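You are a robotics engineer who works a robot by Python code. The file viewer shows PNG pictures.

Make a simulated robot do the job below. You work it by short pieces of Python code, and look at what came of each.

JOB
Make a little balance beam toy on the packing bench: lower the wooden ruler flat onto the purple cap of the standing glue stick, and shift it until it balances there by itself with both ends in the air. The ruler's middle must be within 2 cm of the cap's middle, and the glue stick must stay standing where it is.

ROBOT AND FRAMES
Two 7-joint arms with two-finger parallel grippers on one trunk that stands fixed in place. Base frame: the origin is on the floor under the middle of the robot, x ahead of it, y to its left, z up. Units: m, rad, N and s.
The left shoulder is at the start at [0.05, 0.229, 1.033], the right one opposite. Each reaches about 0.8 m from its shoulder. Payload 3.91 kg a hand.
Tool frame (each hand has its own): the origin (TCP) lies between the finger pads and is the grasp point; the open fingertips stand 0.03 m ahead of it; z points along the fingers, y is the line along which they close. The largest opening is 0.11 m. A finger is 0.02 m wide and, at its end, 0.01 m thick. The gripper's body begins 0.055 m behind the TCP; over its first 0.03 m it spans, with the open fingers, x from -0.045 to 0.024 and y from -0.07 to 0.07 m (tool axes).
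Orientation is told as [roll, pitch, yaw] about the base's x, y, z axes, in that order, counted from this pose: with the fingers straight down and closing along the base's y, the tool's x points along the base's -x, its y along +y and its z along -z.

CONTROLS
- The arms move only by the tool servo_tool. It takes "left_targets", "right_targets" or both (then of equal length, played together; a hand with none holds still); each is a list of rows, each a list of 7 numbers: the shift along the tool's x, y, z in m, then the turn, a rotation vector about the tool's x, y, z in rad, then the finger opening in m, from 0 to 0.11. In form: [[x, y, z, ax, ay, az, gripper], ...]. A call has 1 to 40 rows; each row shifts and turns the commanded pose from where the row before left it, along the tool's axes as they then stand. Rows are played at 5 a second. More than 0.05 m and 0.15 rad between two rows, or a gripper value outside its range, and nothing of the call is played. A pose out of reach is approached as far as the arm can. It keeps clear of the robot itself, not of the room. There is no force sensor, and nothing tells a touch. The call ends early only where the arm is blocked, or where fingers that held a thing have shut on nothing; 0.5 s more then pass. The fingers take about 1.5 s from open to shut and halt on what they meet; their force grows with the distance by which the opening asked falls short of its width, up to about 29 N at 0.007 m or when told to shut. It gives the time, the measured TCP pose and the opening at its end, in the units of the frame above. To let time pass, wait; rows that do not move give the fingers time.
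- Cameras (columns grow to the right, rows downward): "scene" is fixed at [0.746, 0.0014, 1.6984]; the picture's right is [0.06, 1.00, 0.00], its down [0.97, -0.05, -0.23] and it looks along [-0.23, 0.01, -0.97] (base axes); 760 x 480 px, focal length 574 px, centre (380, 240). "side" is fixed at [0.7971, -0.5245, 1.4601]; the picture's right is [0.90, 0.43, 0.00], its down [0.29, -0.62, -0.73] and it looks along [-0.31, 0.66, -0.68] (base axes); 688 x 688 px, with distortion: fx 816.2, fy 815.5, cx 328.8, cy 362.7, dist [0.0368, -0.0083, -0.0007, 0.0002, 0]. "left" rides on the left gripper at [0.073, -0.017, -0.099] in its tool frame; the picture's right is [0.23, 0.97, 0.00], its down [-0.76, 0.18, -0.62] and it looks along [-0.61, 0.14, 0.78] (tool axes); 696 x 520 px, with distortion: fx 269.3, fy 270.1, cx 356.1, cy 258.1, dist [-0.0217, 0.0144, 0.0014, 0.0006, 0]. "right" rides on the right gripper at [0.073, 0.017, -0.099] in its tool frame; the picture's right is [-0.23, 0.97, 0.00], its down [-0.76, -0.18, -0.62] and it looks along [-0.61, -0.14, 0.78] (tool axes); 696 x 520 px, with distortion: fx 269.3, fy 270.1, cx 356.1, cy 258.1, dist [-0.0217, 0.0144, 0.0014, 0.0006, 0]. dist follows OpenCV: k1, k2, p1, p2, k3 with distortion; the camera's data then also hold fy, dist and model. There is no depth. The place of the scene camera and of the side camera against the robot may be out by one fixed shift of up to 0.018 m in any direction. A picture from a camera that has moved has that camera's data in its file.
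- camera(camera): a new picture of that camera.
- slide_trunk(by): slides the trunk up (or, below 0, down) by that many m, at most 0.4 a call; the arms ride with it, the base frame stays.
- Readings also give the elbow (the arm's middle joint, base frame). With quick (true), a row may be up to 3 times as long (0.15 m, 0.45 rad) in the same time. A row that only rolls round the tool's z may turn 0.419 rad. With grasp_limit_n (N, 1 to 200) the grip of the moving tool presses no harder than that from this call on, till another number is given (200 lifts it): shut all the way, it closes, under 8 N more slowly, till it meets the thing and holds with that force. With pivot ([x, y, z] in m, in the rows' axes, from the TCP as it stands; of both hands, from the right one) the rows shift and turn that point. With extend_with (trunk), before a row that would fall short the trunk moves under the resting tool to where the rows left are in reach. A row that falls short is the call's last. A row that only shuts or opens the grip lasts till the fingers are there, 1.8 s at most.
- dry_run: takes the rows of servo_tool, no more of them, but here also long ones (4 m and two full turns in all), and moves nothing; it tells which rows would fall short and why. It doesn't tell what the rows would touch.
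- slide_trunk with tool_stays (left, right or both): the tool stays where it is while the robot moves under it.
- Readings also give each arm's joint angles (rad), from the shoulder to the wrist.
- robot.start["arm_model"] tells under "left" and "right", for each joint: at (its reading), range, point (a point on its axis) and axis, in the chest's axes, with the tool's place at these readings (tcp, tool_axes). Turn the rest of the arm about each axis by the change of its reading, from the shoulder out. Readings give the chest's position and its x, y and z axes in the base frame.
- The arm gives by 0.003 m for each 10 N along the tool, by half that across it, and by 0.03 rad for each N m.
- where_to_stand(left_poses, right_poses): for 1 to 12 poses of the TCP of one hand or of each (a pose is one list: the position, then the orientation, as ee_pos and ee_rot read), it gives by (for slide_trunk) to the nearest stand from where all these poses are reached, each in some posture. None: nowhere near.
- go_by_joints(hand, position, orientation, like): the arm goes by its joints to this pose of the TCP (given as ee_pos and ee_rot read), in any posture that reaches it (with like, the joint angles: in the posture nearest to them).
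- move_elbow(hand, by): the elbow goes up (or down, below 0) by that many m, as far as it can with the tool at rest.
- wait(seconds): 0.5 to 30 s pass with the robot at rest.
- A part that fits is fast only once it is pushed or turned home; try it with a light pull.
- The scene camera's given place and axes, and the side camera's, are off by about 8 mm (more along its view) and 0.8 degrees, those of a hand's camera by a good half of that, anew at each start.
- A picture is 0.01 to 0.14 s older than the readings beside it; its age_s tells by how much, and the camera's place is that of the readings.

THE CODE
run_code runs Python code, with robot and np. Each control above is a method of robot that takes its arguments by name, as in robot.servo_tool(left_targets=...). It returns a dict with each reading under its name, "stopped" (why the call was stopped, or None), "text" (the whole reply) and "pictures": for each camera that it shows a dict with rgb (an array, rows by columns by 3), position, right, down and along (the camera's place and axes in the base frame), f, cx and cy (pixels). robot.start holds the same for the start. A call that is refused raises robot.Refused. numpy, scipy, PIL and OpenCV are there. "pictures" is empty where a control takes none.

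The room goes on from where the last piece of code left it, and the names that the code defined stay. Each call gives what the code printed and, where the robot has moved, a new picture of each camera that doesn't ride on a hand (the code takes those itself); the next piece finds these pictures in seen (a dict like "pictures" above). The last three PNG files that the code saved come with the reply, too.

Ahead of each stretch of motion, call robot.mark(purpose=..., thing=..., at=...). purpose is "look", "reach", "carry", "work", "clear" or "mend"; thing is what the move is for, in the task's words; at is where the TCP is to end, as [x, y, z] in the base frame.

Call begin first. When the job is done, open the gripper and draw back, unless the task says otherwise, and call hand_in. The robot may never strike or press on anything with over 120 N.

Request:
begin()

```text
The code runs in /workdir/runs/start0.
t: 0.0
left_ee_pos: [0.378, 0.1765, 1.1076]
left_ee_rot: [0.001, 0.0, -0.001]
left_width: 0.1101
left_joint angles: [2.208, 0.728, -1.52, 1.745, 2.15, -1.93, 1.138]
left_elbow: [0.248, 0.4199, 1.1784]
right_ee_pos: [0.4434, -0.1837, 1.0424]
right_ee_rot: [-0.001, 0.002, 0.0]
right_width: 0.1102
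right_joint angles: [1.824, 0.681, -1.267, 1.644, -1.316, 2.011, -2.089]
right_elbow: [0.2936, -0.407, 1.1039]
trunk travel left (down, up): [-0.253, 0.25]
chest position: [-0.0011, 0.0004, 1.0328]
chest axes: [[1.0, 0.0, 0.0], [0.0, 1.0, 0.0], [0.0, 0.0, 1.0]]
at 0 s; pictures: scene, side
```

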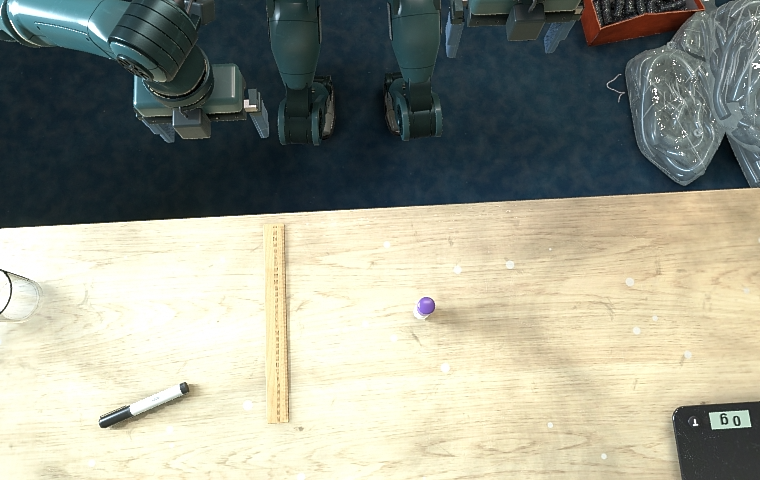

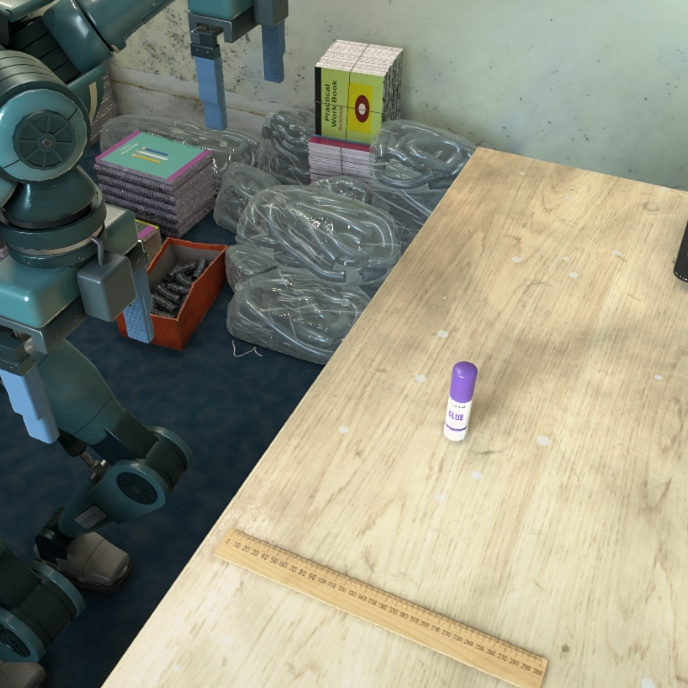

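```python
from PIL import Image
import cv2, json
print({k:v for k,v in robot.start.items() if k not in('pictures','text')})
P={}
for c in ['scene','side','left','right']:
    r=robot.camera(camera=c)
    p=r['pictures'][c]; P[c]=p
    print(c,{k:v for k,v in p.items() if k!='rgb'})
    Image.fromarray(p['rgb']).save(f'{c}0.png')
def crop(p,x0,y0,x1,y1,s,name):
    im=Image.fromarray(p['rgb'][y0:y1,x0:x1]).resize(((x1-x0)*s,(y1-y0)*s),Image.BICUBIC); im.save(name)
crop(P['side'],400,340,520,460,7,'c.png')
```

```text
{'stopped': None, 't': 0.0, 'left_ee_pos': [0.378, 0.1765, 1.1076], 'left_ee_rot': [0.001, 0.0, -0.001], 'left_width': 0.1101, 'left_joint angles': [2.208, 0.728, -1.52, 1.745, 2.15, -1.93, 1.138], 'left_elbow': [0.248, 0.4199, 1.1784], 'right_ee_pos': [0.4434, -0.1837, 1.0424], 'right_ee_rot': [-0.001, 0.002, 0.0], 'right_width': 0.1102, 'right_joint angles': [1.824, 0.681, -1.267, 1.644, -1.316, 2.011, -2.089], 'right_elbow': [0.2936, -0.407, 1.1039], 'trunk travel left (down, up)': [-0.253, 0.25], 'chest position': [-0.0011, 0.0004, 1.0328], 'chest axes': [[1.0, 0.0, 0.0], [0.0, 1.0, 0.0], [0.0, 0.0, 1.0]], 'arm_model': {'left': {'at': [2.20749, 0.7278, -1.52036, 1.74498, 2.15042, -1.93033, 1.13813], 'range': [[-1.15192, 2.96706], [-0.40143, 2.56563], [-2.56563, 2.56563], [0.03491, 2.51327], [-2.86234, 2.86234], [-2.00713, 2.00713], [-3.00197, 3.00197]], 'point': [[0.05, 0.1646, 0.0], [0.05, 0.229, 0.0], [0.1058, 0.2909, 0.0413], [0.2462, 0.4203, 0.1463], [0.2975, 0.3493, 0.1903], [0.3776, 0.1759, 0.2621], [0.3776, 0.1759, 0.2071]], 'axis': [[0.0, -1.0, 0.0], [-0.5945, 0.0, 0.8041], [-0.6003, -0.6653, -0.4438], [0.6207, -0.0376, -0.7832], [-0.3926, 0.8497, -0.352], [-0.9078, -0.4195, 0.0], [0.0, 0.0001, 1.0]], 'slides': [False, False, False, False, False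, False, False], 'tcp': [0.3776, 0.1759, 0.0721], 'tool_axes': [[-1.0, -0.0001, 0.0], [-0.0001, 1.0, -0.0001], [0.0, -0.0001, -1.0]]}, 'right': {'at': [1.82474, 0.68033, -1.26641, 1.64497, -1.31563, 2.00992, -2.08846], 'range': [[-1.15192, 2.96706], [-0.40143, 2.56563], [-2.56563, 2.56563], [0.03491, 2.51327], [-2.86234, 2.86234], [-2.00713, 2.00713], [-3.00197, 3.00197]], 'point': [[0.05, -0.1646, 0.0], [0.05, -0.229, 0.0], [0.12, -0.2875, 0.0182], [0.2934, -0.4092, 0.0693], [0.3522, -0.3452, 0.1147], [0.4437, -0.1848, 0.2014], [0.4436, -0.1848, 0.1464]], 'axis': [[0.0, -1.0, 0.0], [0.2512, 0.0, -0.9679], [0.7524, -0.6291, 0.1952], [-0.4221, -0.2329, 0.8761], [0.4486, 0.7861, 0.4251], [-0.8688, 0.4952, 0.0012], [-0.001, 0.0005, -1.0]], 'slides': [False, False, False, False, False, False, False], 'tcp': [0.4435, -0.1847, 0.0114], 'tool_axes': [[-1.0, 0.0004, 0.001], [0.0004, 1.0, 0.0005], [-0.001, 0.0005, -1.0]]}}}
scene {'position': array([7.4600e-01, 1.4000e-03, 1.6984e+00]), 'right': array([0.055 , 0.9985, 0.    ]), 'down': array([ 0.972 , -0.0535, -0.229 ]), 'along': array([-0.2286,  0.0126, -0.9734]), 'f': 573.7, 'cx': 380.0, 'cy': 240.0, 'age_s': 0.078}
side {'position': array([ 0.7971, -0.5245,  1.4601]), 'right': array([0.903 , 0.4296, 0.    ]), 'down': array([ 0.2931, -0.616 , -0.7312]), 'along': array([-0.3142,  0.6603, -0.6821]), 'f': 816.2, 'cx': 328.8, 'cy': 362.7, 'fy': 815.5, 'dist': array([ 0.0368, -0.0083, -0.0007,  0.0002,  0.    ]), 'model': 'radial', 'age_s': 0.064}
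left {'position': array([0.3035, 0.1589, 1.2037]), 'right': array([-0.2267,  0.9739,  0.0016]), 'down': array([0.7615, 0.1763, 0.6238]), 'along': array([ 0.6073,  0.1427, -0.7816]), 'f': 269.3, 'cx': 356.1, 'cy': 258.1, 'fy': 270.1, 'dist': array([-0.0217,  0.0144,  0.0014,  0.0006,  0.    ]), 'model': 'radial', 'age_s': 0.072}
right {'position': array([ 0.371 , -0.166 ,  1.1443]), 'right': array([ 2.263e-01,  9.741e-01, -5.000e-04]), 'down': array([ 0.7628, -0.1769,  0.622 ]), 'along': array([ 0.6059, -0.1411, -0.783 ]), 'f': 269.3, 'cx': 356.1, 'cy': 258.1, 'fy': 270.1, 'dist': array([-0.0217,  0.0144,  0.0014,  0.0006,  0.    ]), 'model': 'radial', 'age_s': 0.069}
at 0 s; pictures: left0.png, right0.png, c.png
```

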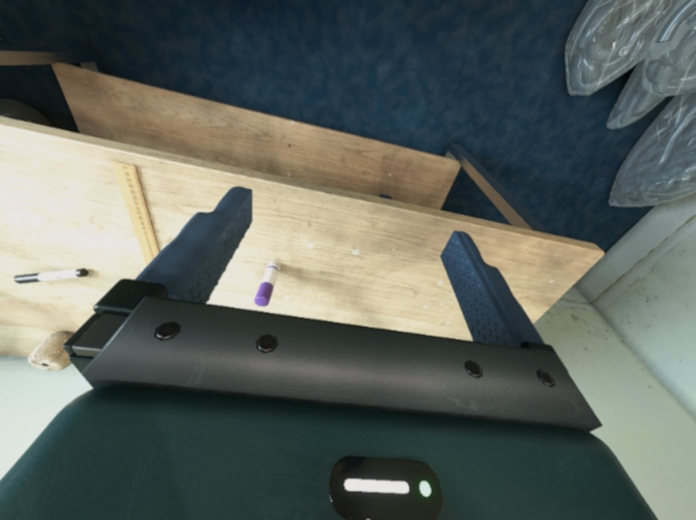

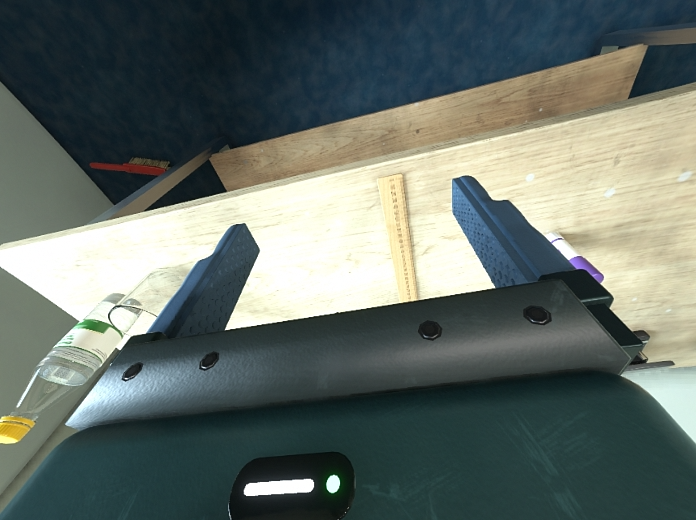

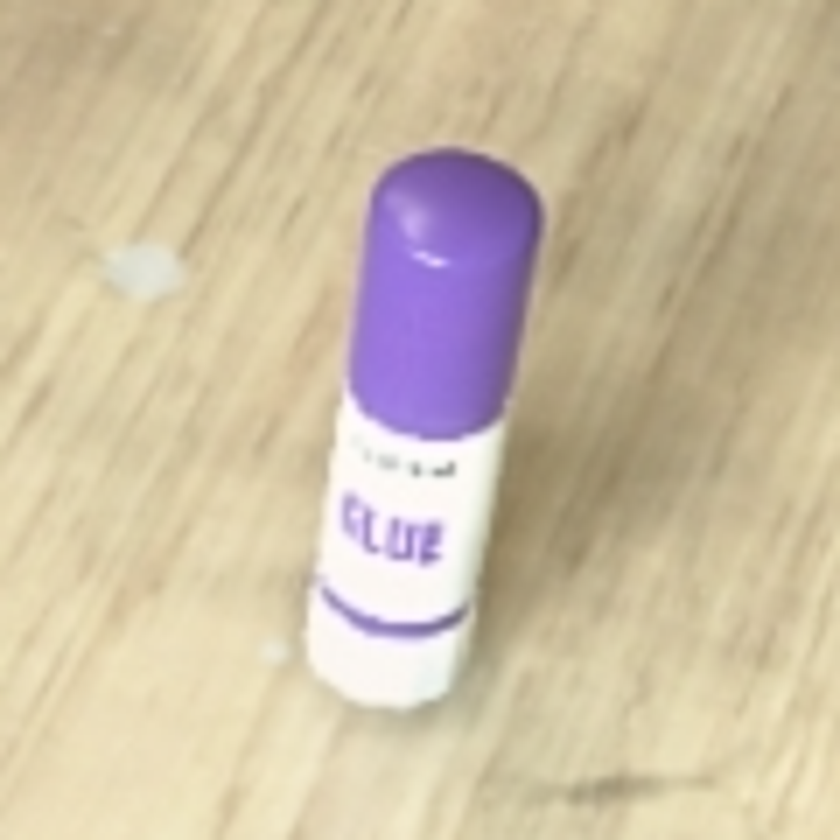

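```python
def crops(items,name,cols=3,size=480):
    ims=[]
    from PIL import ImageDraw
    for p,cx,cy,h in items:
        x0,y0=int(cx-h),int(cy-h)
        im=Image.fromarray(p['rgb']).crop((x0,y0,x0+2*h,y0+2*h)).resize((size,size),Image.BICUBIC)
        d=ImageDraw.Draw(im); s=size/(2*h)
        st=5 if h<=20 else (10 if h<=50 else 20)
        for u in range(-(-x0//st)*st,x0+2*h,st):
            X=(u-x0+.5)*s; d.line([(X,0),(X,8)],fill=(255,0,0)); d.text((X+2,8),str(u),fill=(255,0,0))
        for v in range(-(-y0//st)*st,y0+2*h,st):
            Y=(v-y0+.5)*s; d.line([(0,Y),(8,Y)],fill=(255,0,0)); d.text((10,Y-4),str(v),fill=(255,0,0))
        ims.append(im)
    rows=-(-len(ims)//cols)
    W=Image.new('RGB',(cols*size,rows*size))
    for i,im in enumerate(ims): W.paste(im,((i%cols)*size,(i//cols)*size))
    W.save(name)
crops([(P['scene'],274,228,20),(P['scene'],278,418,20),(P['scene'],425,308,20),(P['side'],228,545,20),(P['side'],538,668,20),(P['right'],390,180,20)],'a.png')
crops([(P['left'],125,168,20),(P['left'],266,284,30),(P['right'],578,258,30),(P['side'],462,375,20),(P['side'],456,430,20),(P['scene'],276,320,40)],'b.png')
```

```text
at 0 s; pictures: a.png, b.png
```

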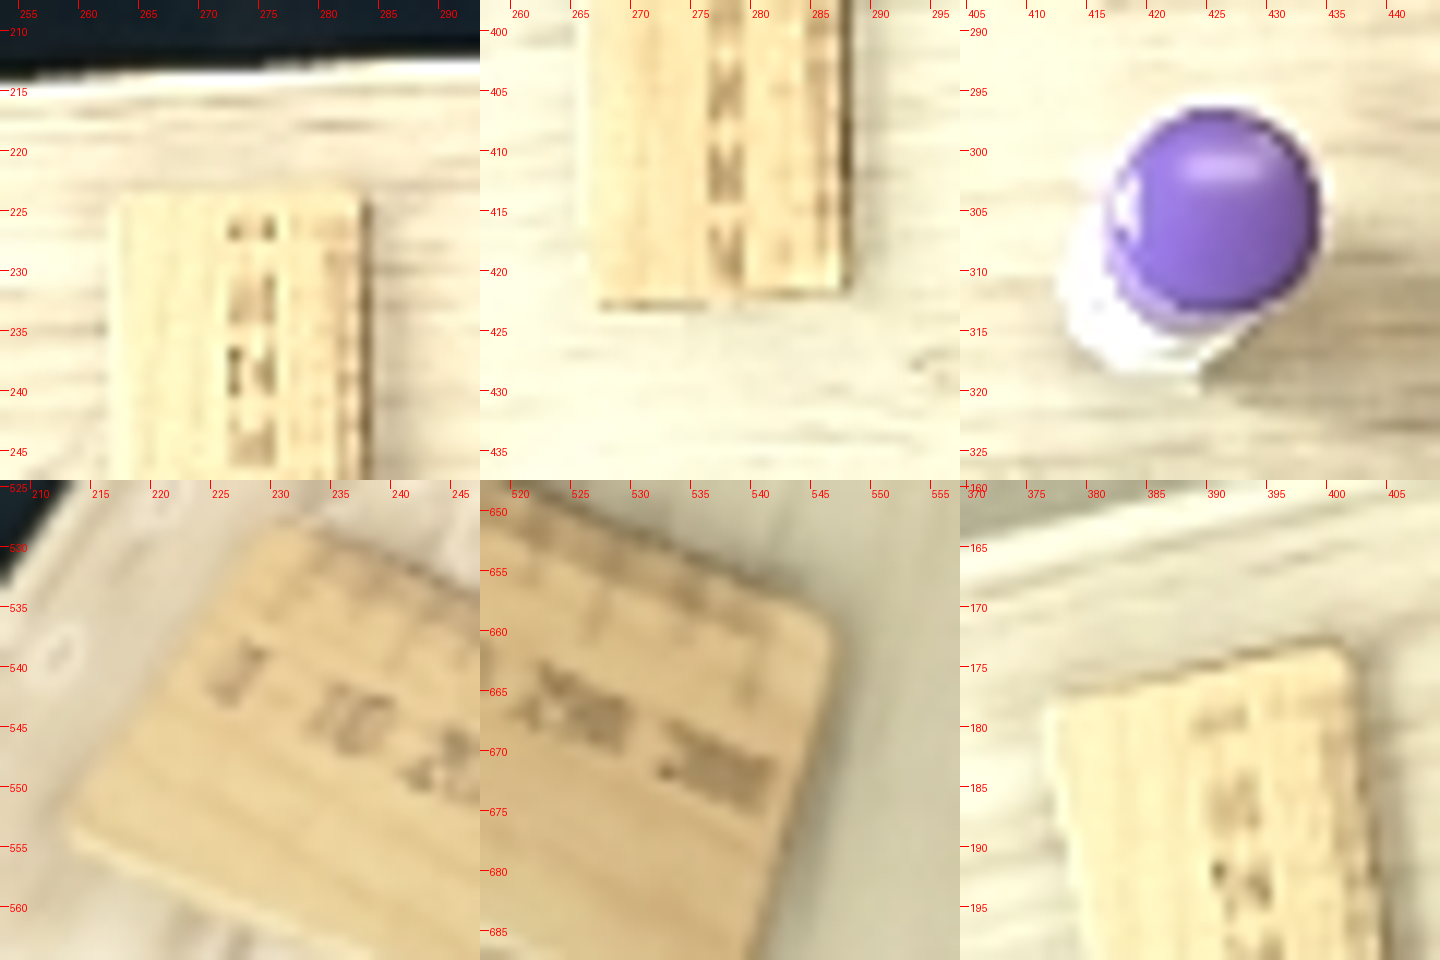

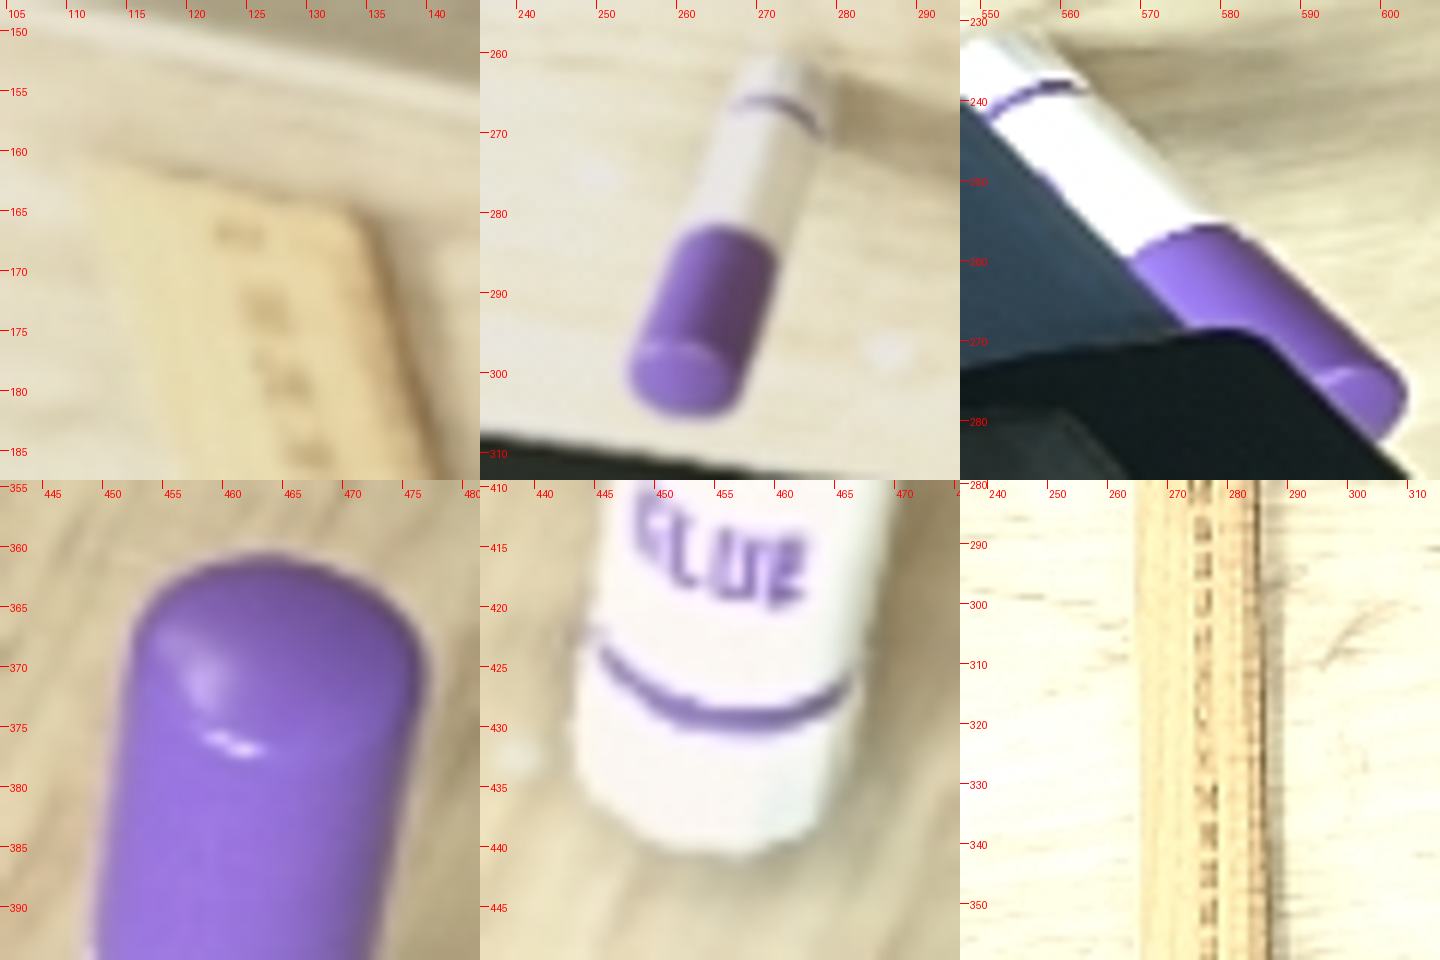

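```python
from scipy.spatial.transform import Rotation as Rot
from scipy.optimize import least_squares
def KD(p):
    K=np.array([[p['f'],0,p['cx']],[0,p.get('fy',p['f']),p['cy']],[0,0,1.]]); D=np.array(p.get('dist',np.zeros(5)),float); return K,D
def RC(p):
    R=np.array([p['right'],p['down'],p['along']],float); U,_,V=np.linalg.svd(R); return U@V,np.array(p['position'],float)
def proj(p,X,RCo=None):
    R,C=RC(p) if RCo is None else RCo; K,D=KD(p)
    Xc=(np.atleast_2d(X)-C)@R.T
    x=Xc[:,0]/Xc[:,2]; y=Xc[:,1]/Xc[:,2]; r2=x*x+y*y
    k=1+D[0]*r2+D[1]*r2*r2
    xd=x*k+2*D[2]*x*y+D[3]*(r2+2*x*x); yd=y*k+D[2]*(r2+2*y*y)+2*D[3]*x*y
    return np.c_[K[0,0]*xd+K[0,2],K[1,1]*yd+K[1,2]]
def ray(p,uv,RCo=None):
    R,C=RC(p) if RCo is None else RCo; K,D=KD(p)
    n=cv2.undistortPointsIter(np.array([[uv]],float),K,D,None,None,(3,100,1e-10))[0,0]
    d=R.T@np.array([n[0],n[1],1]); return C,d/np.linalg.norm(d)
def tri(rs):
    A=np.zeros((3,3));b=np.zeros(3)
    for C,d in rs:
        M=np.eye(3)-np.outer(d,d);A+=M;b+=M@C
    X=np.linalg.solve(A,b); return X,[round(1000*np.linalg.norm(np.cross(X-C,d)),1) for C,d in rs]
def onz(r,z):
    C,d=r; return C+d*(z-C[2])/d[2]
obs={'A':{'scene':(262.2,223.3),'side':(212.7,553.5),'right':(376.6,178.3),'left':(111.2,160.5)},
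'B':{'scene':(283.7,223),'side':(230.5,527.3),'right':(401.8,172.5),'left':(134,165)},
'Cc':{'scene':(287.8,421.8),'side':(548,659.5)},
'cap':{'scene':(425.8,305.1),'side':(464.7,369),'left':(260.7,301)}}
np.set_printoptions(precision=4,suppress=True)
for k,o in obs.items():
    print(k,tri([ray(P[c],uv) for c,uv in o.items()]), tri([ray(P[c],o[c]) for c in ['scene','side']]))
    if 'right' in o: print('  hands',tri([ray(P[c],o[c]) for c in ['left','right']]))
z=tri([ray(P[c],uv) for c,uv in obs['A'].items()])[0][2]
for uv in [(387,245),(458,269),(510,265),(445,368),(630,282),(636,330),(688,355),(248,405)]:
    X=onz(ray(P['scene'],uv),z)
    print(uv,X,[ (c,proj(P[c],X)[0].round()) for c in ['side','left','right']])
Image.fromarray(P['left']['rgb']).resize((1392,1040),Image.BICUBIC).save('a.png')
Image.fromarray(P['right']['rgb']).resize((1392,1040),Image.BICUBIC).save('b.png')
```

```text
A (array([ 0.5085, -0.1708,  0.8057]), [np.float64(10.4), np.float64(3.8), np.float64(1.4), np.float64(10.1)]) (array([ 0.5032, -0.1739,  0.8032]), [np.float64(5.5), np.float64(5.5)])
  hands (array([ 0.5174, -0.1708,  0.7948]), [np.float64(2.8), np.float64(2.8)])
B (array([ 0.5085, -0.1378,  0.8057]), [np.float64(8.7), np.float64(4.0), np.float64(1.1), np.float64(8.4)]) (array([ 0.5033, -0.1398,  0.8012]), [np.float64(4.7), np.float64(4.7)])
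  hands (array([ 0.5156, -0.137 ,  0.798 ]), [np.float64(2.6), np.float64(2.6)])
Cc (array([ 0.8133, -0.14  ,  0.7999]), [np.float64(6.7), np.float64(6.7)]) (array([ 0.8133, -0.14  ,  0.7999]), [np.float64(6.7), np.float64(6.7)])
cap (array([0.661 , 0.0748, 0.8972]), [np.float64(7.6), np.float64(4.4), np.float64(7.0)]) (array([0.6595, 0.0712, 0.8965]), [np.float64(5.0), np.float64(5.0)])
(387, 245) [0.5451 0.0237 0.8057] [('side', array([336., 424.])), ('left', array([242., 204.])), ('right', array([531., 171.]))]
(458, 269) [0.5901 0.1334 0.8057] [('side', array([411., 374.])), ('left', array([306., 239.])), ('right', array([613., 186.]))]
(510, 265) [0.5882 0.2161 0.8057] [('side', array([435., 331.])), ('left', array([351., 246.])), ('right', array([689., 170.]))]
(445, 368) [0.7412 0.1005 0.8057] [('side', array([532., 435.])), ('left', array([282., 294.])), ('right', array([560., 273.]))]
(630, 282) [0.6256 0.4015 0.8057] [('side', array([508., 258.])), ('left', array([437., 278.])), ('right', array([885., 158.]))]
(636, 330) [0.7003 0.3992 0.8057] [('side', array([562., 273.])), ('left', array([422., 302.])), ('right', array([814., 216.]))]
(688, 355) [0.7423 0.4725 0.8057] [('side', array([606., 252.])), ('left', array([445., 319.])), ('right', array([868., 230.]))]
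(248, 405) [ 0.7789 -0.1983  0.8057] [('side', array([481., 697.])), ('left', array([134., 283.])), ('right', array([388., 314.]))]
at 0 s; pictures: a.png, b.png
```

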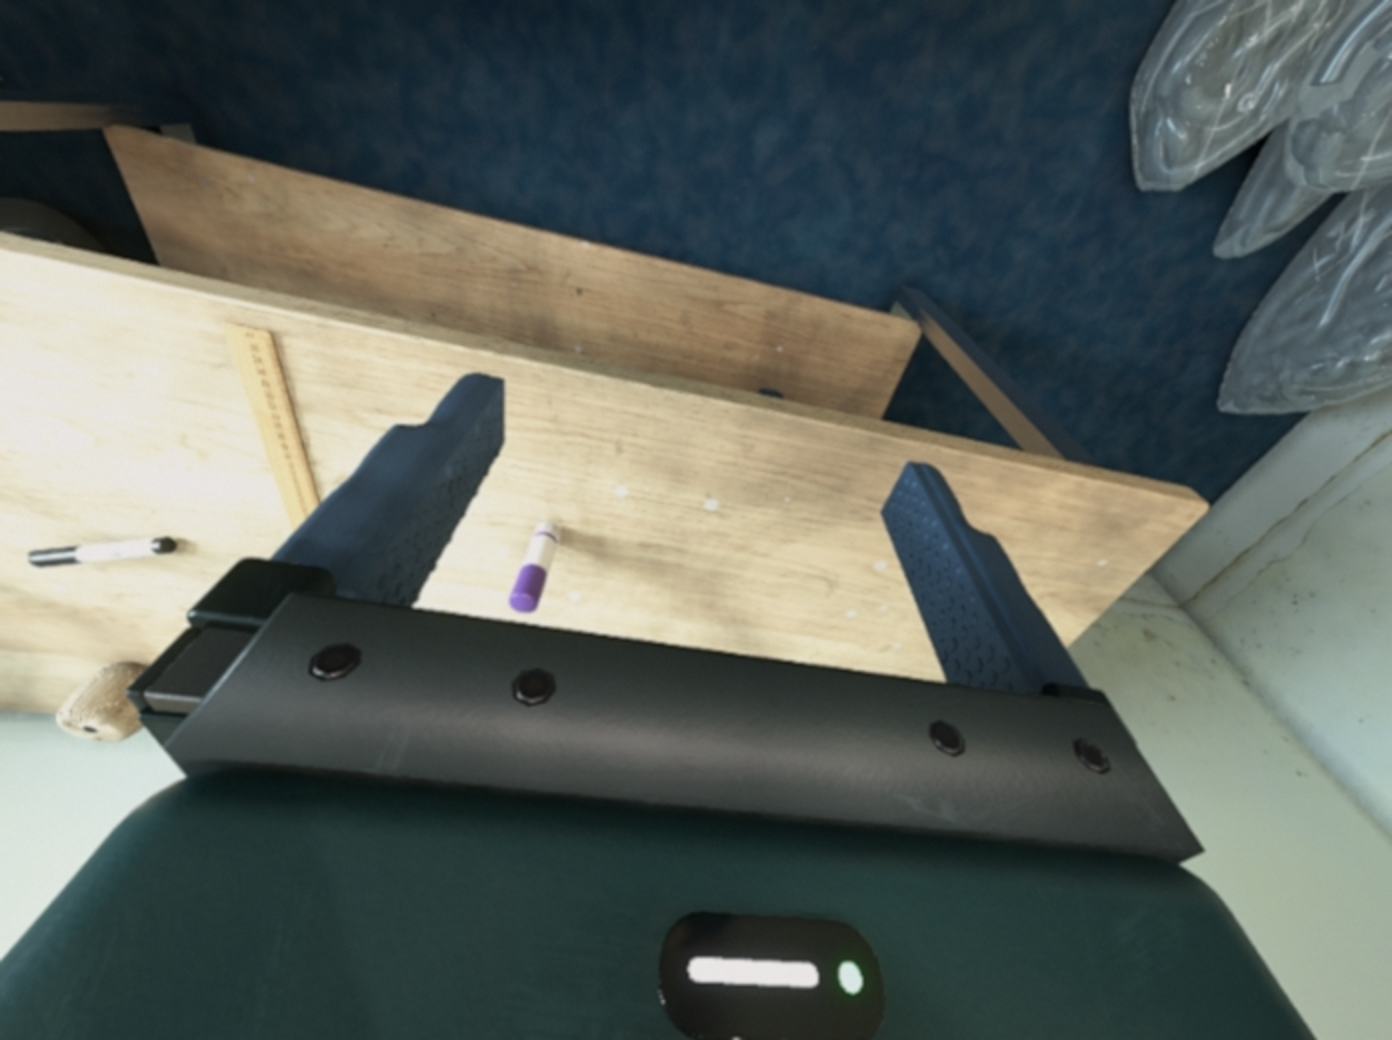

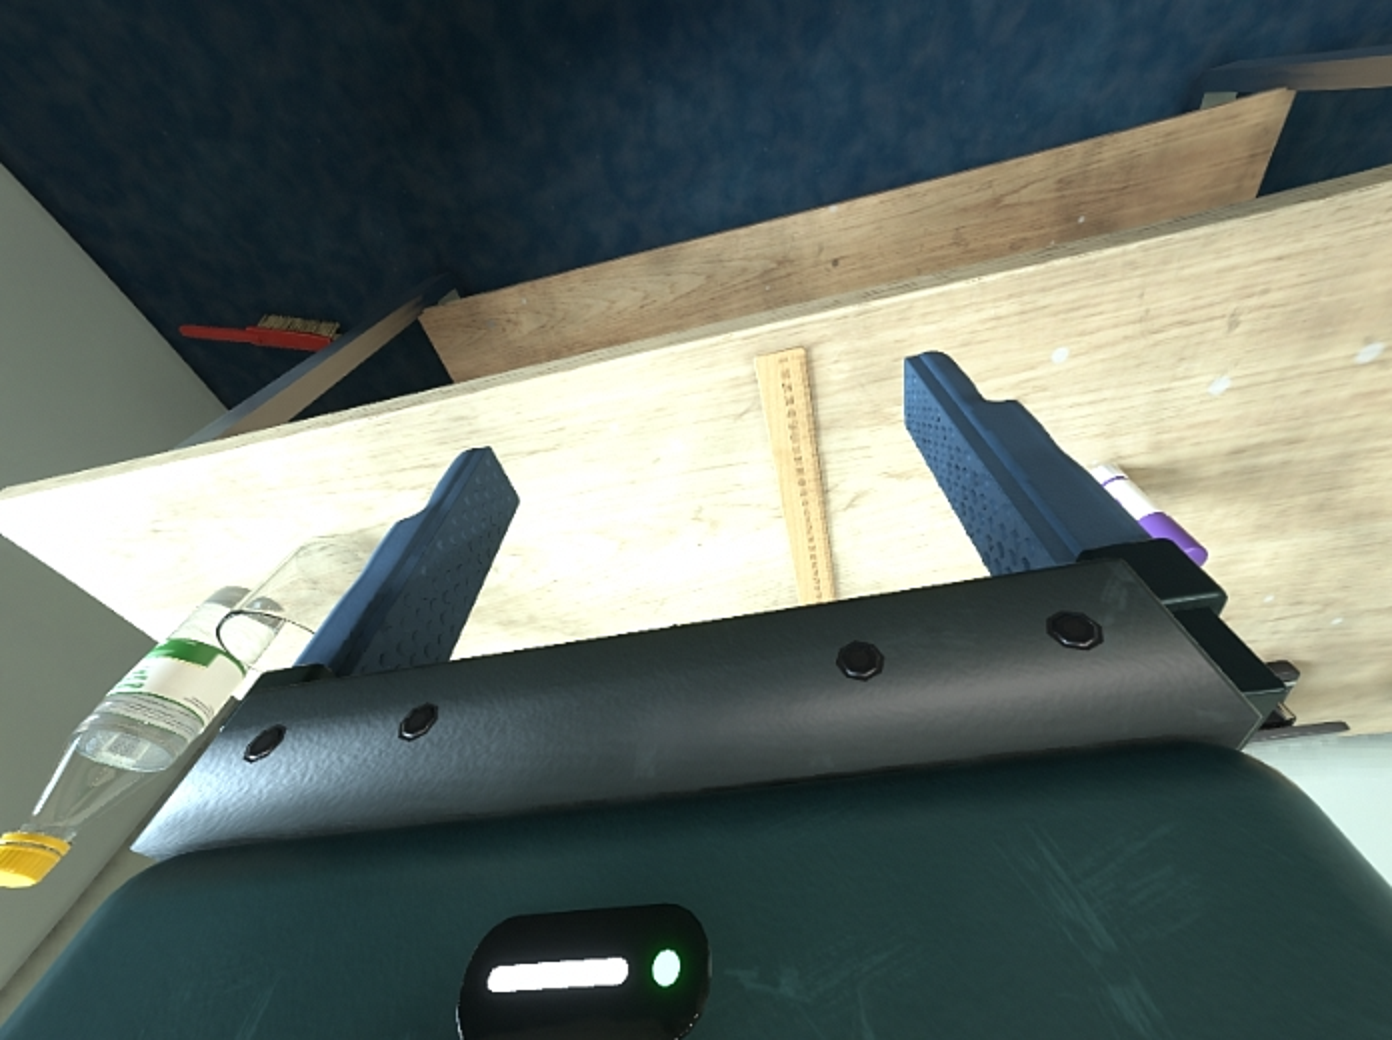

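```python
r=robot.camera(camera='right'); print(r['text']); print(r['pictures']['right']['position'])
for off in [0,0.06,0.08,0.10,0.11,0.12]:
    for yaw in [0.3,0.45]:
        g=[0.662-off,-0.155,0.832,0,0,0]
        pl=[0.661-off*np.cos(yaw),0.074-off*np.sin(yaw),0.928,0,0,yaw]
        pl2=list(pl); pl2[2]+=0.07
        try:
            w=robot.where_to_stand(right_poses=[g,pl,pl2]); print(off,yaw,w['text'])
        except robot.Refused as e: print(off,yaw,e)
```

```text
taken
[ 0.371  -0.166   1.1443]
0 0.3 by: None
0 0.45 by: None
0.06 0.3 by: None
0.06 0.45 by: None
0.08 0.3 by: None
0.08 0.45 by: None
0.1 0.3 by: None
0.1 0.45 by: None
0.11 0.3 by: 0.1
0.11 0.45 by: 0.1
0.12 0.3 by: 0.1
0.12 0.45 by: 0.1
at 0 s; pictures: scene, side
```

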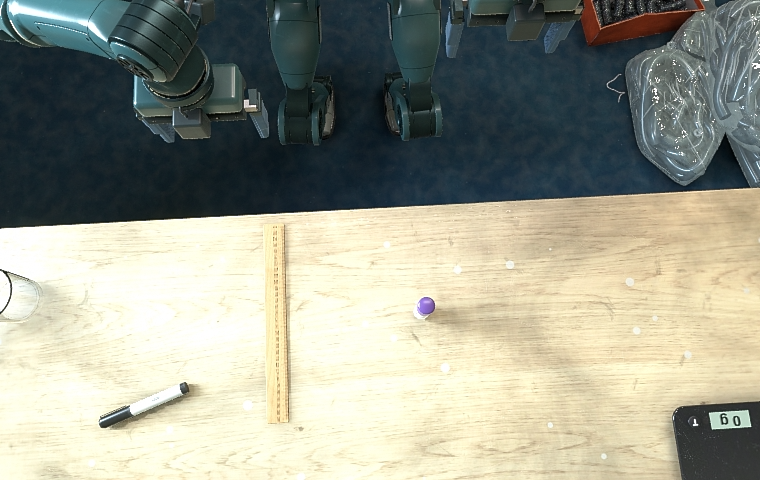

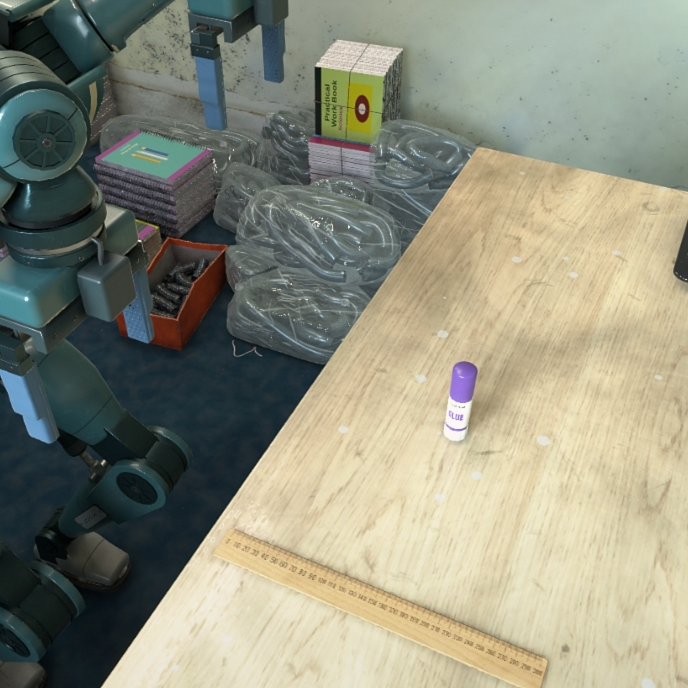

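```python
for hand,yaw in [('right',0.45),('left',-0.2)]:
  for pitch in [0,-0.1,-0.2,-0.35,-0.5,-0.6]:
    out=[]
    for off in [0,0.02,0.04,0.06,0.08,0.09,0.10,0.11,0.12,0.13]:
        res=[]
        tip=np.array([0.662-off,-0.155,0.802]); R=Rot.from_euler('xyz',[0,pitch,0]).as_matrix()
        g=list(tip+R@[0,0,0.03])+[0,pitch,0]
        tip=np.array([0.661-off*np.cos(yaw),0.074-off*np.sin(yaw),0.898]); R=Rot.from_euler('xyz',[0,pitch,yaw]).as_matrix()
        pl=list(tip+R@[0,0,0.03])+[0,pitch,yaw]
        pl2=list(pl); pl2[2]+=0.025
        w=robot.where_to_stand(**{hand+'_poses':[[float(v) for v in q] for q in (g,pl,pl2)]}); out.append((off,w['by']))
    print(hand,pitch,out)
```

```text
right 0 [(0, None), (0.02, None), (0.04, None), (0.06, None), (0.08, None), (0.09, None), (0.1, None), (0.11, 0.1), (0.12, 0.0), (0.13, 0.0)]
right -0.1 [(0, None), (0.02, None), (0.04, None), (0.06, None), (0.08, 0.1), (0.09, 0.0), (0.1, 0.0), (0.11, 0.0), (0.12, 0.1), (0.13, 0.1)]
right -0.2 [(0, None), (0.02, None), (0.04, None), (0.06, 0.1), (0.08, 0.0), (0.09, 0.0), (0.1, 0.1), (0.11, 0.1), (0.12, 0.1), (0.13, 0.1)]
right -0.35 [(0, None), (0.02, None), (0.04, 0.0), (0.06, 0.0), (0.08, 0.1), (0.09, 0.1), (0.1, 0.1), (0.11, 0.1), (0.12, 0.1), (0.13, 0.0)]
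right -0.5 [(0, 0.1), (0.02, 0.0), (0.04, 0.0), (0.06, 0.0), (0.08, 0.0), (0.09, 0.0), (0.1, 0.0), (0.11, 0.0), (0.12, 0.0), (0.13, 0.0)]
right -0.6 [(0, 0.0), (0.02, 0.0), (0.04, 0.0), (0.06, 0.0), (0.08, 0.0), (0.09, 0.0), (0.1, 0.0), (0.11, 0.0), (0.12, 0.0), (0.13, 0.0)]
left 0 [(0, None), (0.02, None), (0.04, None), (0.06, None), (0.08, None), (0.09, None), (0.1, None), (0.11, None), (0.12, None), (0.13, None)]
left -0.1 [(0, None), (0.02, None), (0.04, None), (0.06, None), (0.08, None), (0.09, None), (0.1, None), (0.11, None), (0.12, None), (0.13, None)]
left -0.2 [(0, None), (0.02, None), (0.04, None), (0.06, None), (0.08, None), (0.09, None), (0.1, None), (0.11, None), (0.12, None), (0.13, None)]
left -0.35 [(0, None), (0.02, None), (0.04, None), (0.06, None), (0.08, None), (0.09, None), (0.1, None), (0.11, None), (0.12, 0.1), (0.13, 0.1)]
left -0.5 [(0, None), (0.02, None), (0.04, None), (0.06, None), (0.08, None), (0.09, None), (0.1, 0.1), (0.11, 0.1), (0.12, 0.1), (0.13, 0.1)]
left -0.6 [(0, None), (0.02, None), (0.04, None), (0.06, 0.0), (0.08, 0.1), (0.09, 0.1), (0.1, 0.1), (0.11, 0.0), (0.12, 0.0), (0.13, 0.0)]
at 0 s; pictures: scene, side
```

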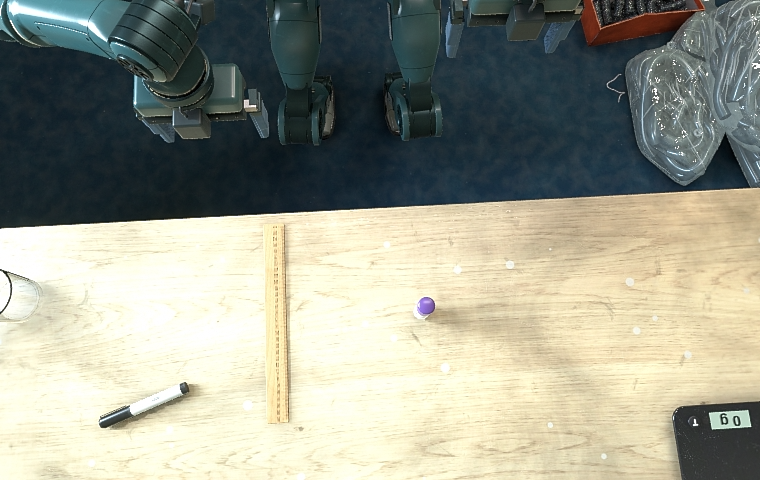

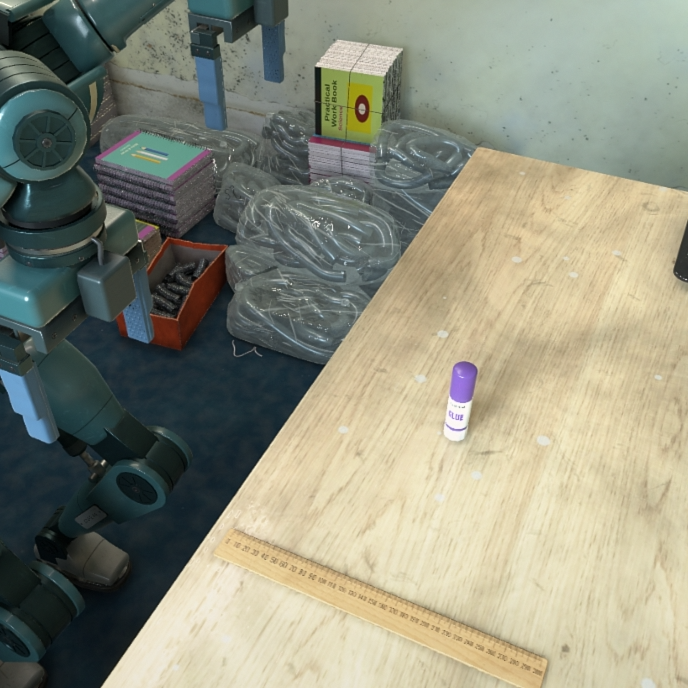

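```python
R0=np.diag([-1.,1,-1])
def Rof(rpy): return Rot.from_euler('xyz',rpy).as_matrix()@R0
def rpyof(R): return Rot.from_matrix(R@R0.T).as_euler('xyz')
# nominal mount of right camera
al=np.array([-0.6066,-0.1413,0.7823]); al/=np.linalg.norm(al)
rt=np.array([al[1],-al[0],0]); rt/=np.linalg.norm(rt); dn=np.cross(al,rt)
MR=np.array([rt,dn,al]); MT=np.array([0.073,0.017,-0.099]); print(MR)
def tool_from_cam(p):
    R,C=RC(p); Rt=R.T@MR; return C-Rt@MT,Rt
t0,Rt0=tool_from_cam(P['right']); print(t0,rpyof(Rt0))
CORNER=np.array([0.01,0,0.03])
def pose_corner(c,rpy):
    R=Rof(rpy); return np.array(c)-R@CORNER,R
def rows_from(poses,widths):
    rows=[]
    for (p0,Ra),(p1,Rb),w in zip(poses[:-1],poses[1:],widths):
        rows.append([float(v) for v in [*(Ra.T@(p1-p0)),*Rot.from_matrix(Ra.T@Rb).as_rotvec(),w]])
    return rows
def ease(n):
    s=np.linspace(0,1,n+1); return s*s*(3-2*s)
def line(a,b,n):
    rv=Rot.from_matrix(a[1].T@b[1]).as_rotvec()
    return [(a[0]+(b[0]-a[0])*s,a[1]@Rot.from_rotvec(rv*s).as_matrix()) for s in ease(n)]
cmd=(t0,Rt0)
for PITCH in [-0.6,-0.65]:
    pre=pose_corner([0.655,-0.154,0.872],[0,PITCH,0])
    g=pose_corner([0.665,-0.154,0.80],[0,PITCH,0])
    up=pose_corner([0.665,-0.12,0.92],[0,PITCH,0.05])
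    hov=pose_corner([0.67,0.08,0.925],[0,PITCH,0.45])
    pl=pose_corner([0.67,0.08,0.895],[0,PITCH,0.45])
    ps=line(cmd,pre,12)+line(pre,g,3)[1:]+line(g,up,5)[1:]+line(up,hov,8)[1:]+line(hov,pl,2)[1:]
    d=robot.dry_run(right_targets=rows_from(ps,[0.06]*40)); print(d['text'])
```

```text
[[-0.2269  0.9739  0.    ]
 [-0.7619 -0.1775 -0.6229]
 [-0.6066 -0.1413  0.7823]]
[ 0.4439 -0.183   1.0452] [-0.0002  0.0011  0.0006]
every row is in reach
every row is in reach
at 0 s; pictures: scene, side
```

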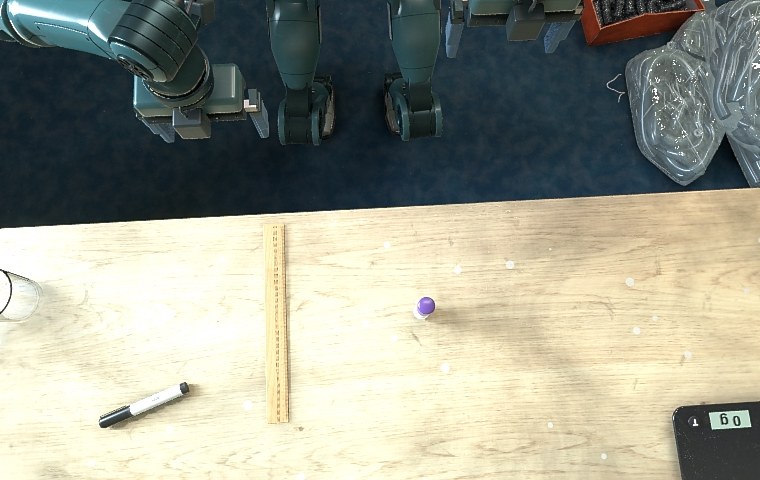

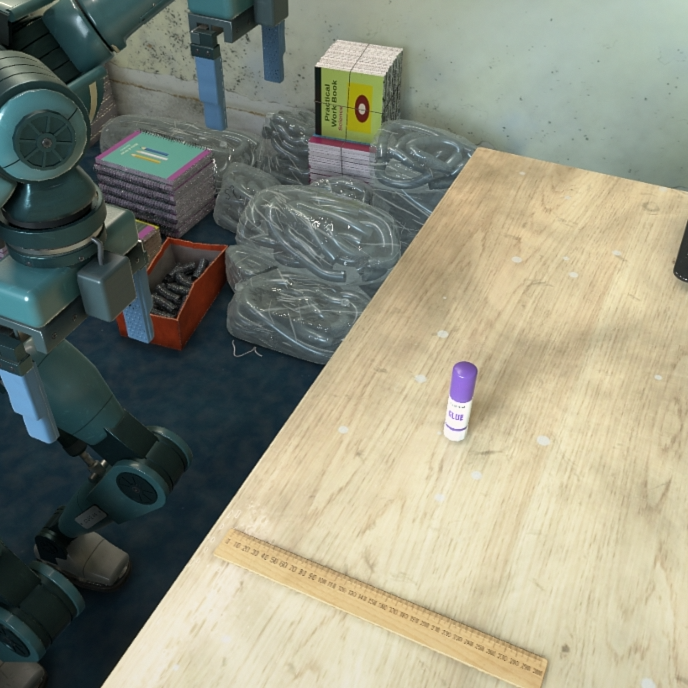

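```python
def snap(cams=('scene','side','left','right'),n=3):
    out={}
    for c in cams:
        ps=[robot.camera(camera=c)['pictures'][c] for _ in range(n)]
        p=dict(ps[-1]); p['rgb']=np.mean([q['rgb'].astype(float) for q in ps],0).round().astype(np.uint8); out[c]=p
    return out
S=[snap()]
PITCH=-0.62
def show(r):
    print({k:r[k] for k in ['stopped','t','right_ee_pos','right_ee_rot','right_width','right_joint angles','chest position']})
def play(ps,widths,**kw):
    global cmd
    r=robot.servo_tool(right_targets=rows_from(ps,widths),**kw); cmd=ps[-1]; show(r); print('cmd',cmd[0],rpyof(cmd[1])); return r
pre=pose_corner([0.655,-0.154,0.862],[0,PITCH,0])
robot.mark(purpose='reach',thing='wooden ruler',at=[float(v) for v in pre[0]])
r=play(line(cmd,pre,12),np.linspace(0.11,0.06,13)[1:])
S.append(snap()); RD=[robot.start,r]
t,Rt=tool_from_cam(S[-1]['right']); print('cam',t,rpyof(Rt))
Image.fromarray(S[-1]['right']['rgb']).resize((1392,1040),Image.BICUBIC).save('a.png')
Image.fromarray(S[-1]['left']['rgb']).save('b.png')
```

```text
{'stopped': None, 't': 2.9, 'right_ee_pos': [0.6448, -0.156, 0.8897], 'right_ee_rot': [-0.006, -0.618, 0.005], 'right_width': 0.0603, 'right_joint angles': [1.627, 0.541, -1.618, 1.412, -2.023, 1.18, -2.171], 'chest position': [-0.0011, 0.0004, 1.0328]}
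cmd [ 0.6457 -0.154   0.8922] [ 0.   -0.62  0.  ]
cam [ 0.6451 -0.1546  0.8889] [-0.004  -0.6176  0.0022]
at 3 s; pictures: scene, side, a.png, b.png
```

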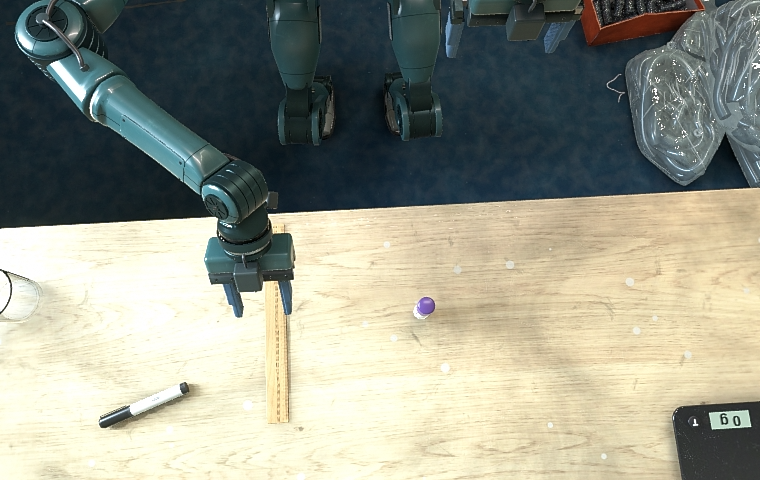

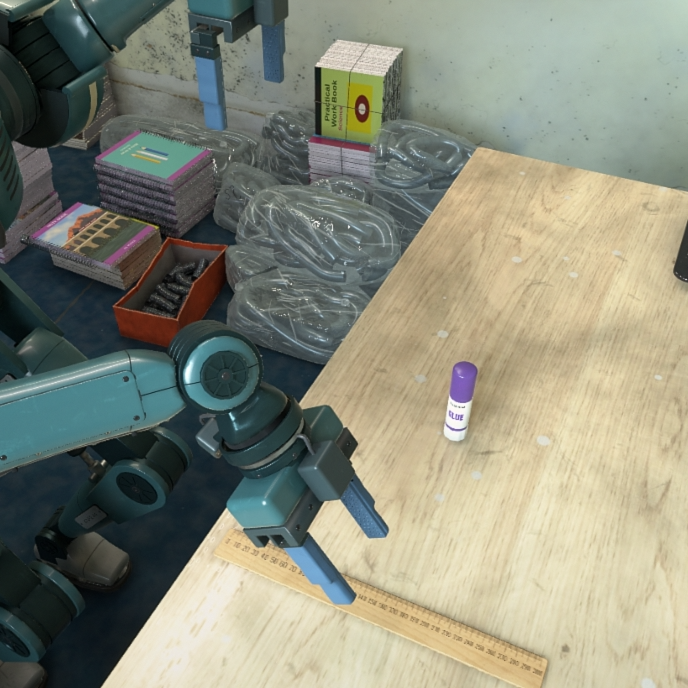

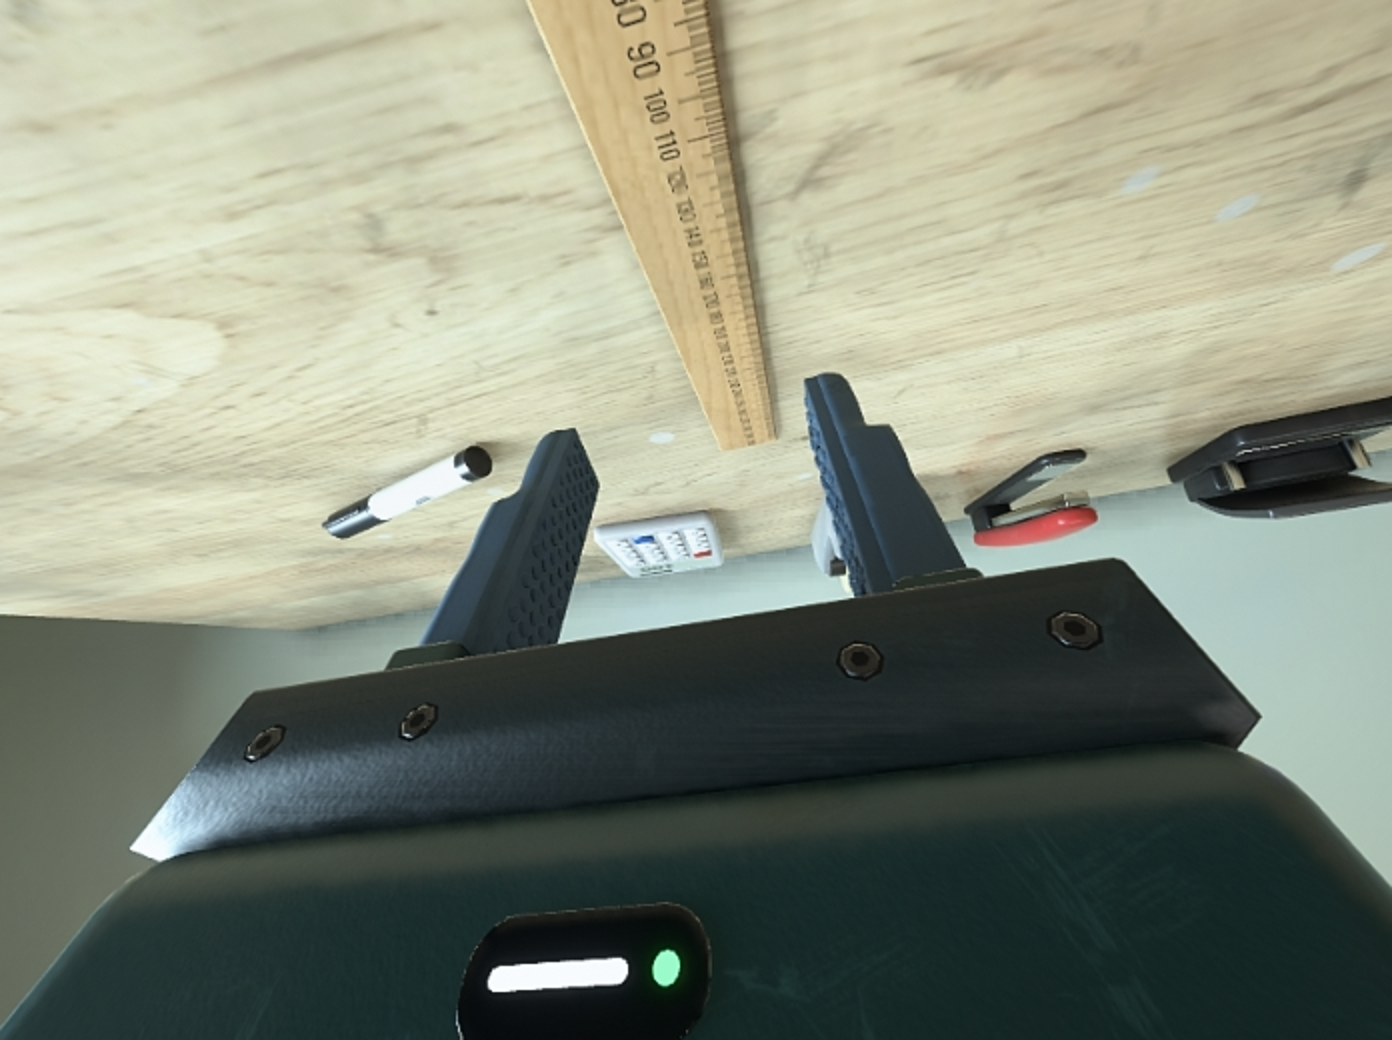

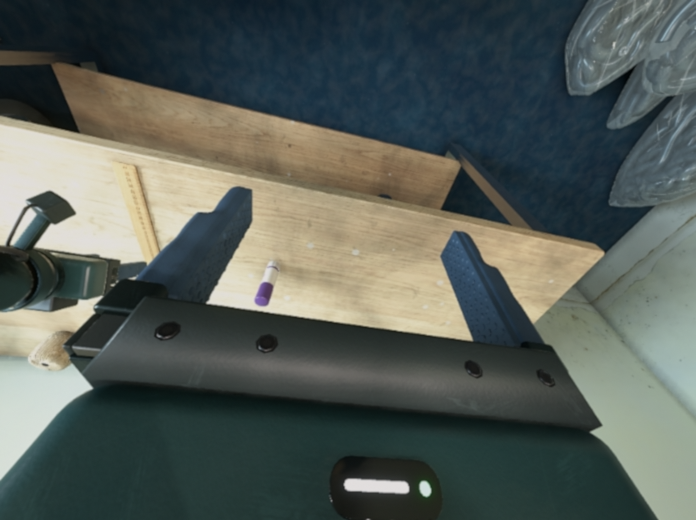

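```python
crops([(S[0]['right'],247,236,20),(S[0]['right'],460,194,24),(S[1]['right'],288,228,20),(S[1]['right'],410,200,20),(S[1]['side'],340,592,20),(S[1]['side'],375,526,20)],'a.png')
crops([(S[1]['scene'],238,306,15),(S[1]['scene'],287,305,15),(S[0]['scene'],166,132,15),(S[0]['scene'],262,128,15),(S[0]['side'],44,430,20),(S[0]['side'],141,332,20)],'b.png')
crops([(S[0]['left'],244,204,24),(S[0]['left'],455,244,20),(S[0]['side'],216,118,20),(S[0]['side'],274,72,20),(S[0]['scene'],452,48,15),(S[0]['scene'],552,44,15)],'c.png')
```

```text
at 3 s; pictures: a.png, b.png, c.png
```

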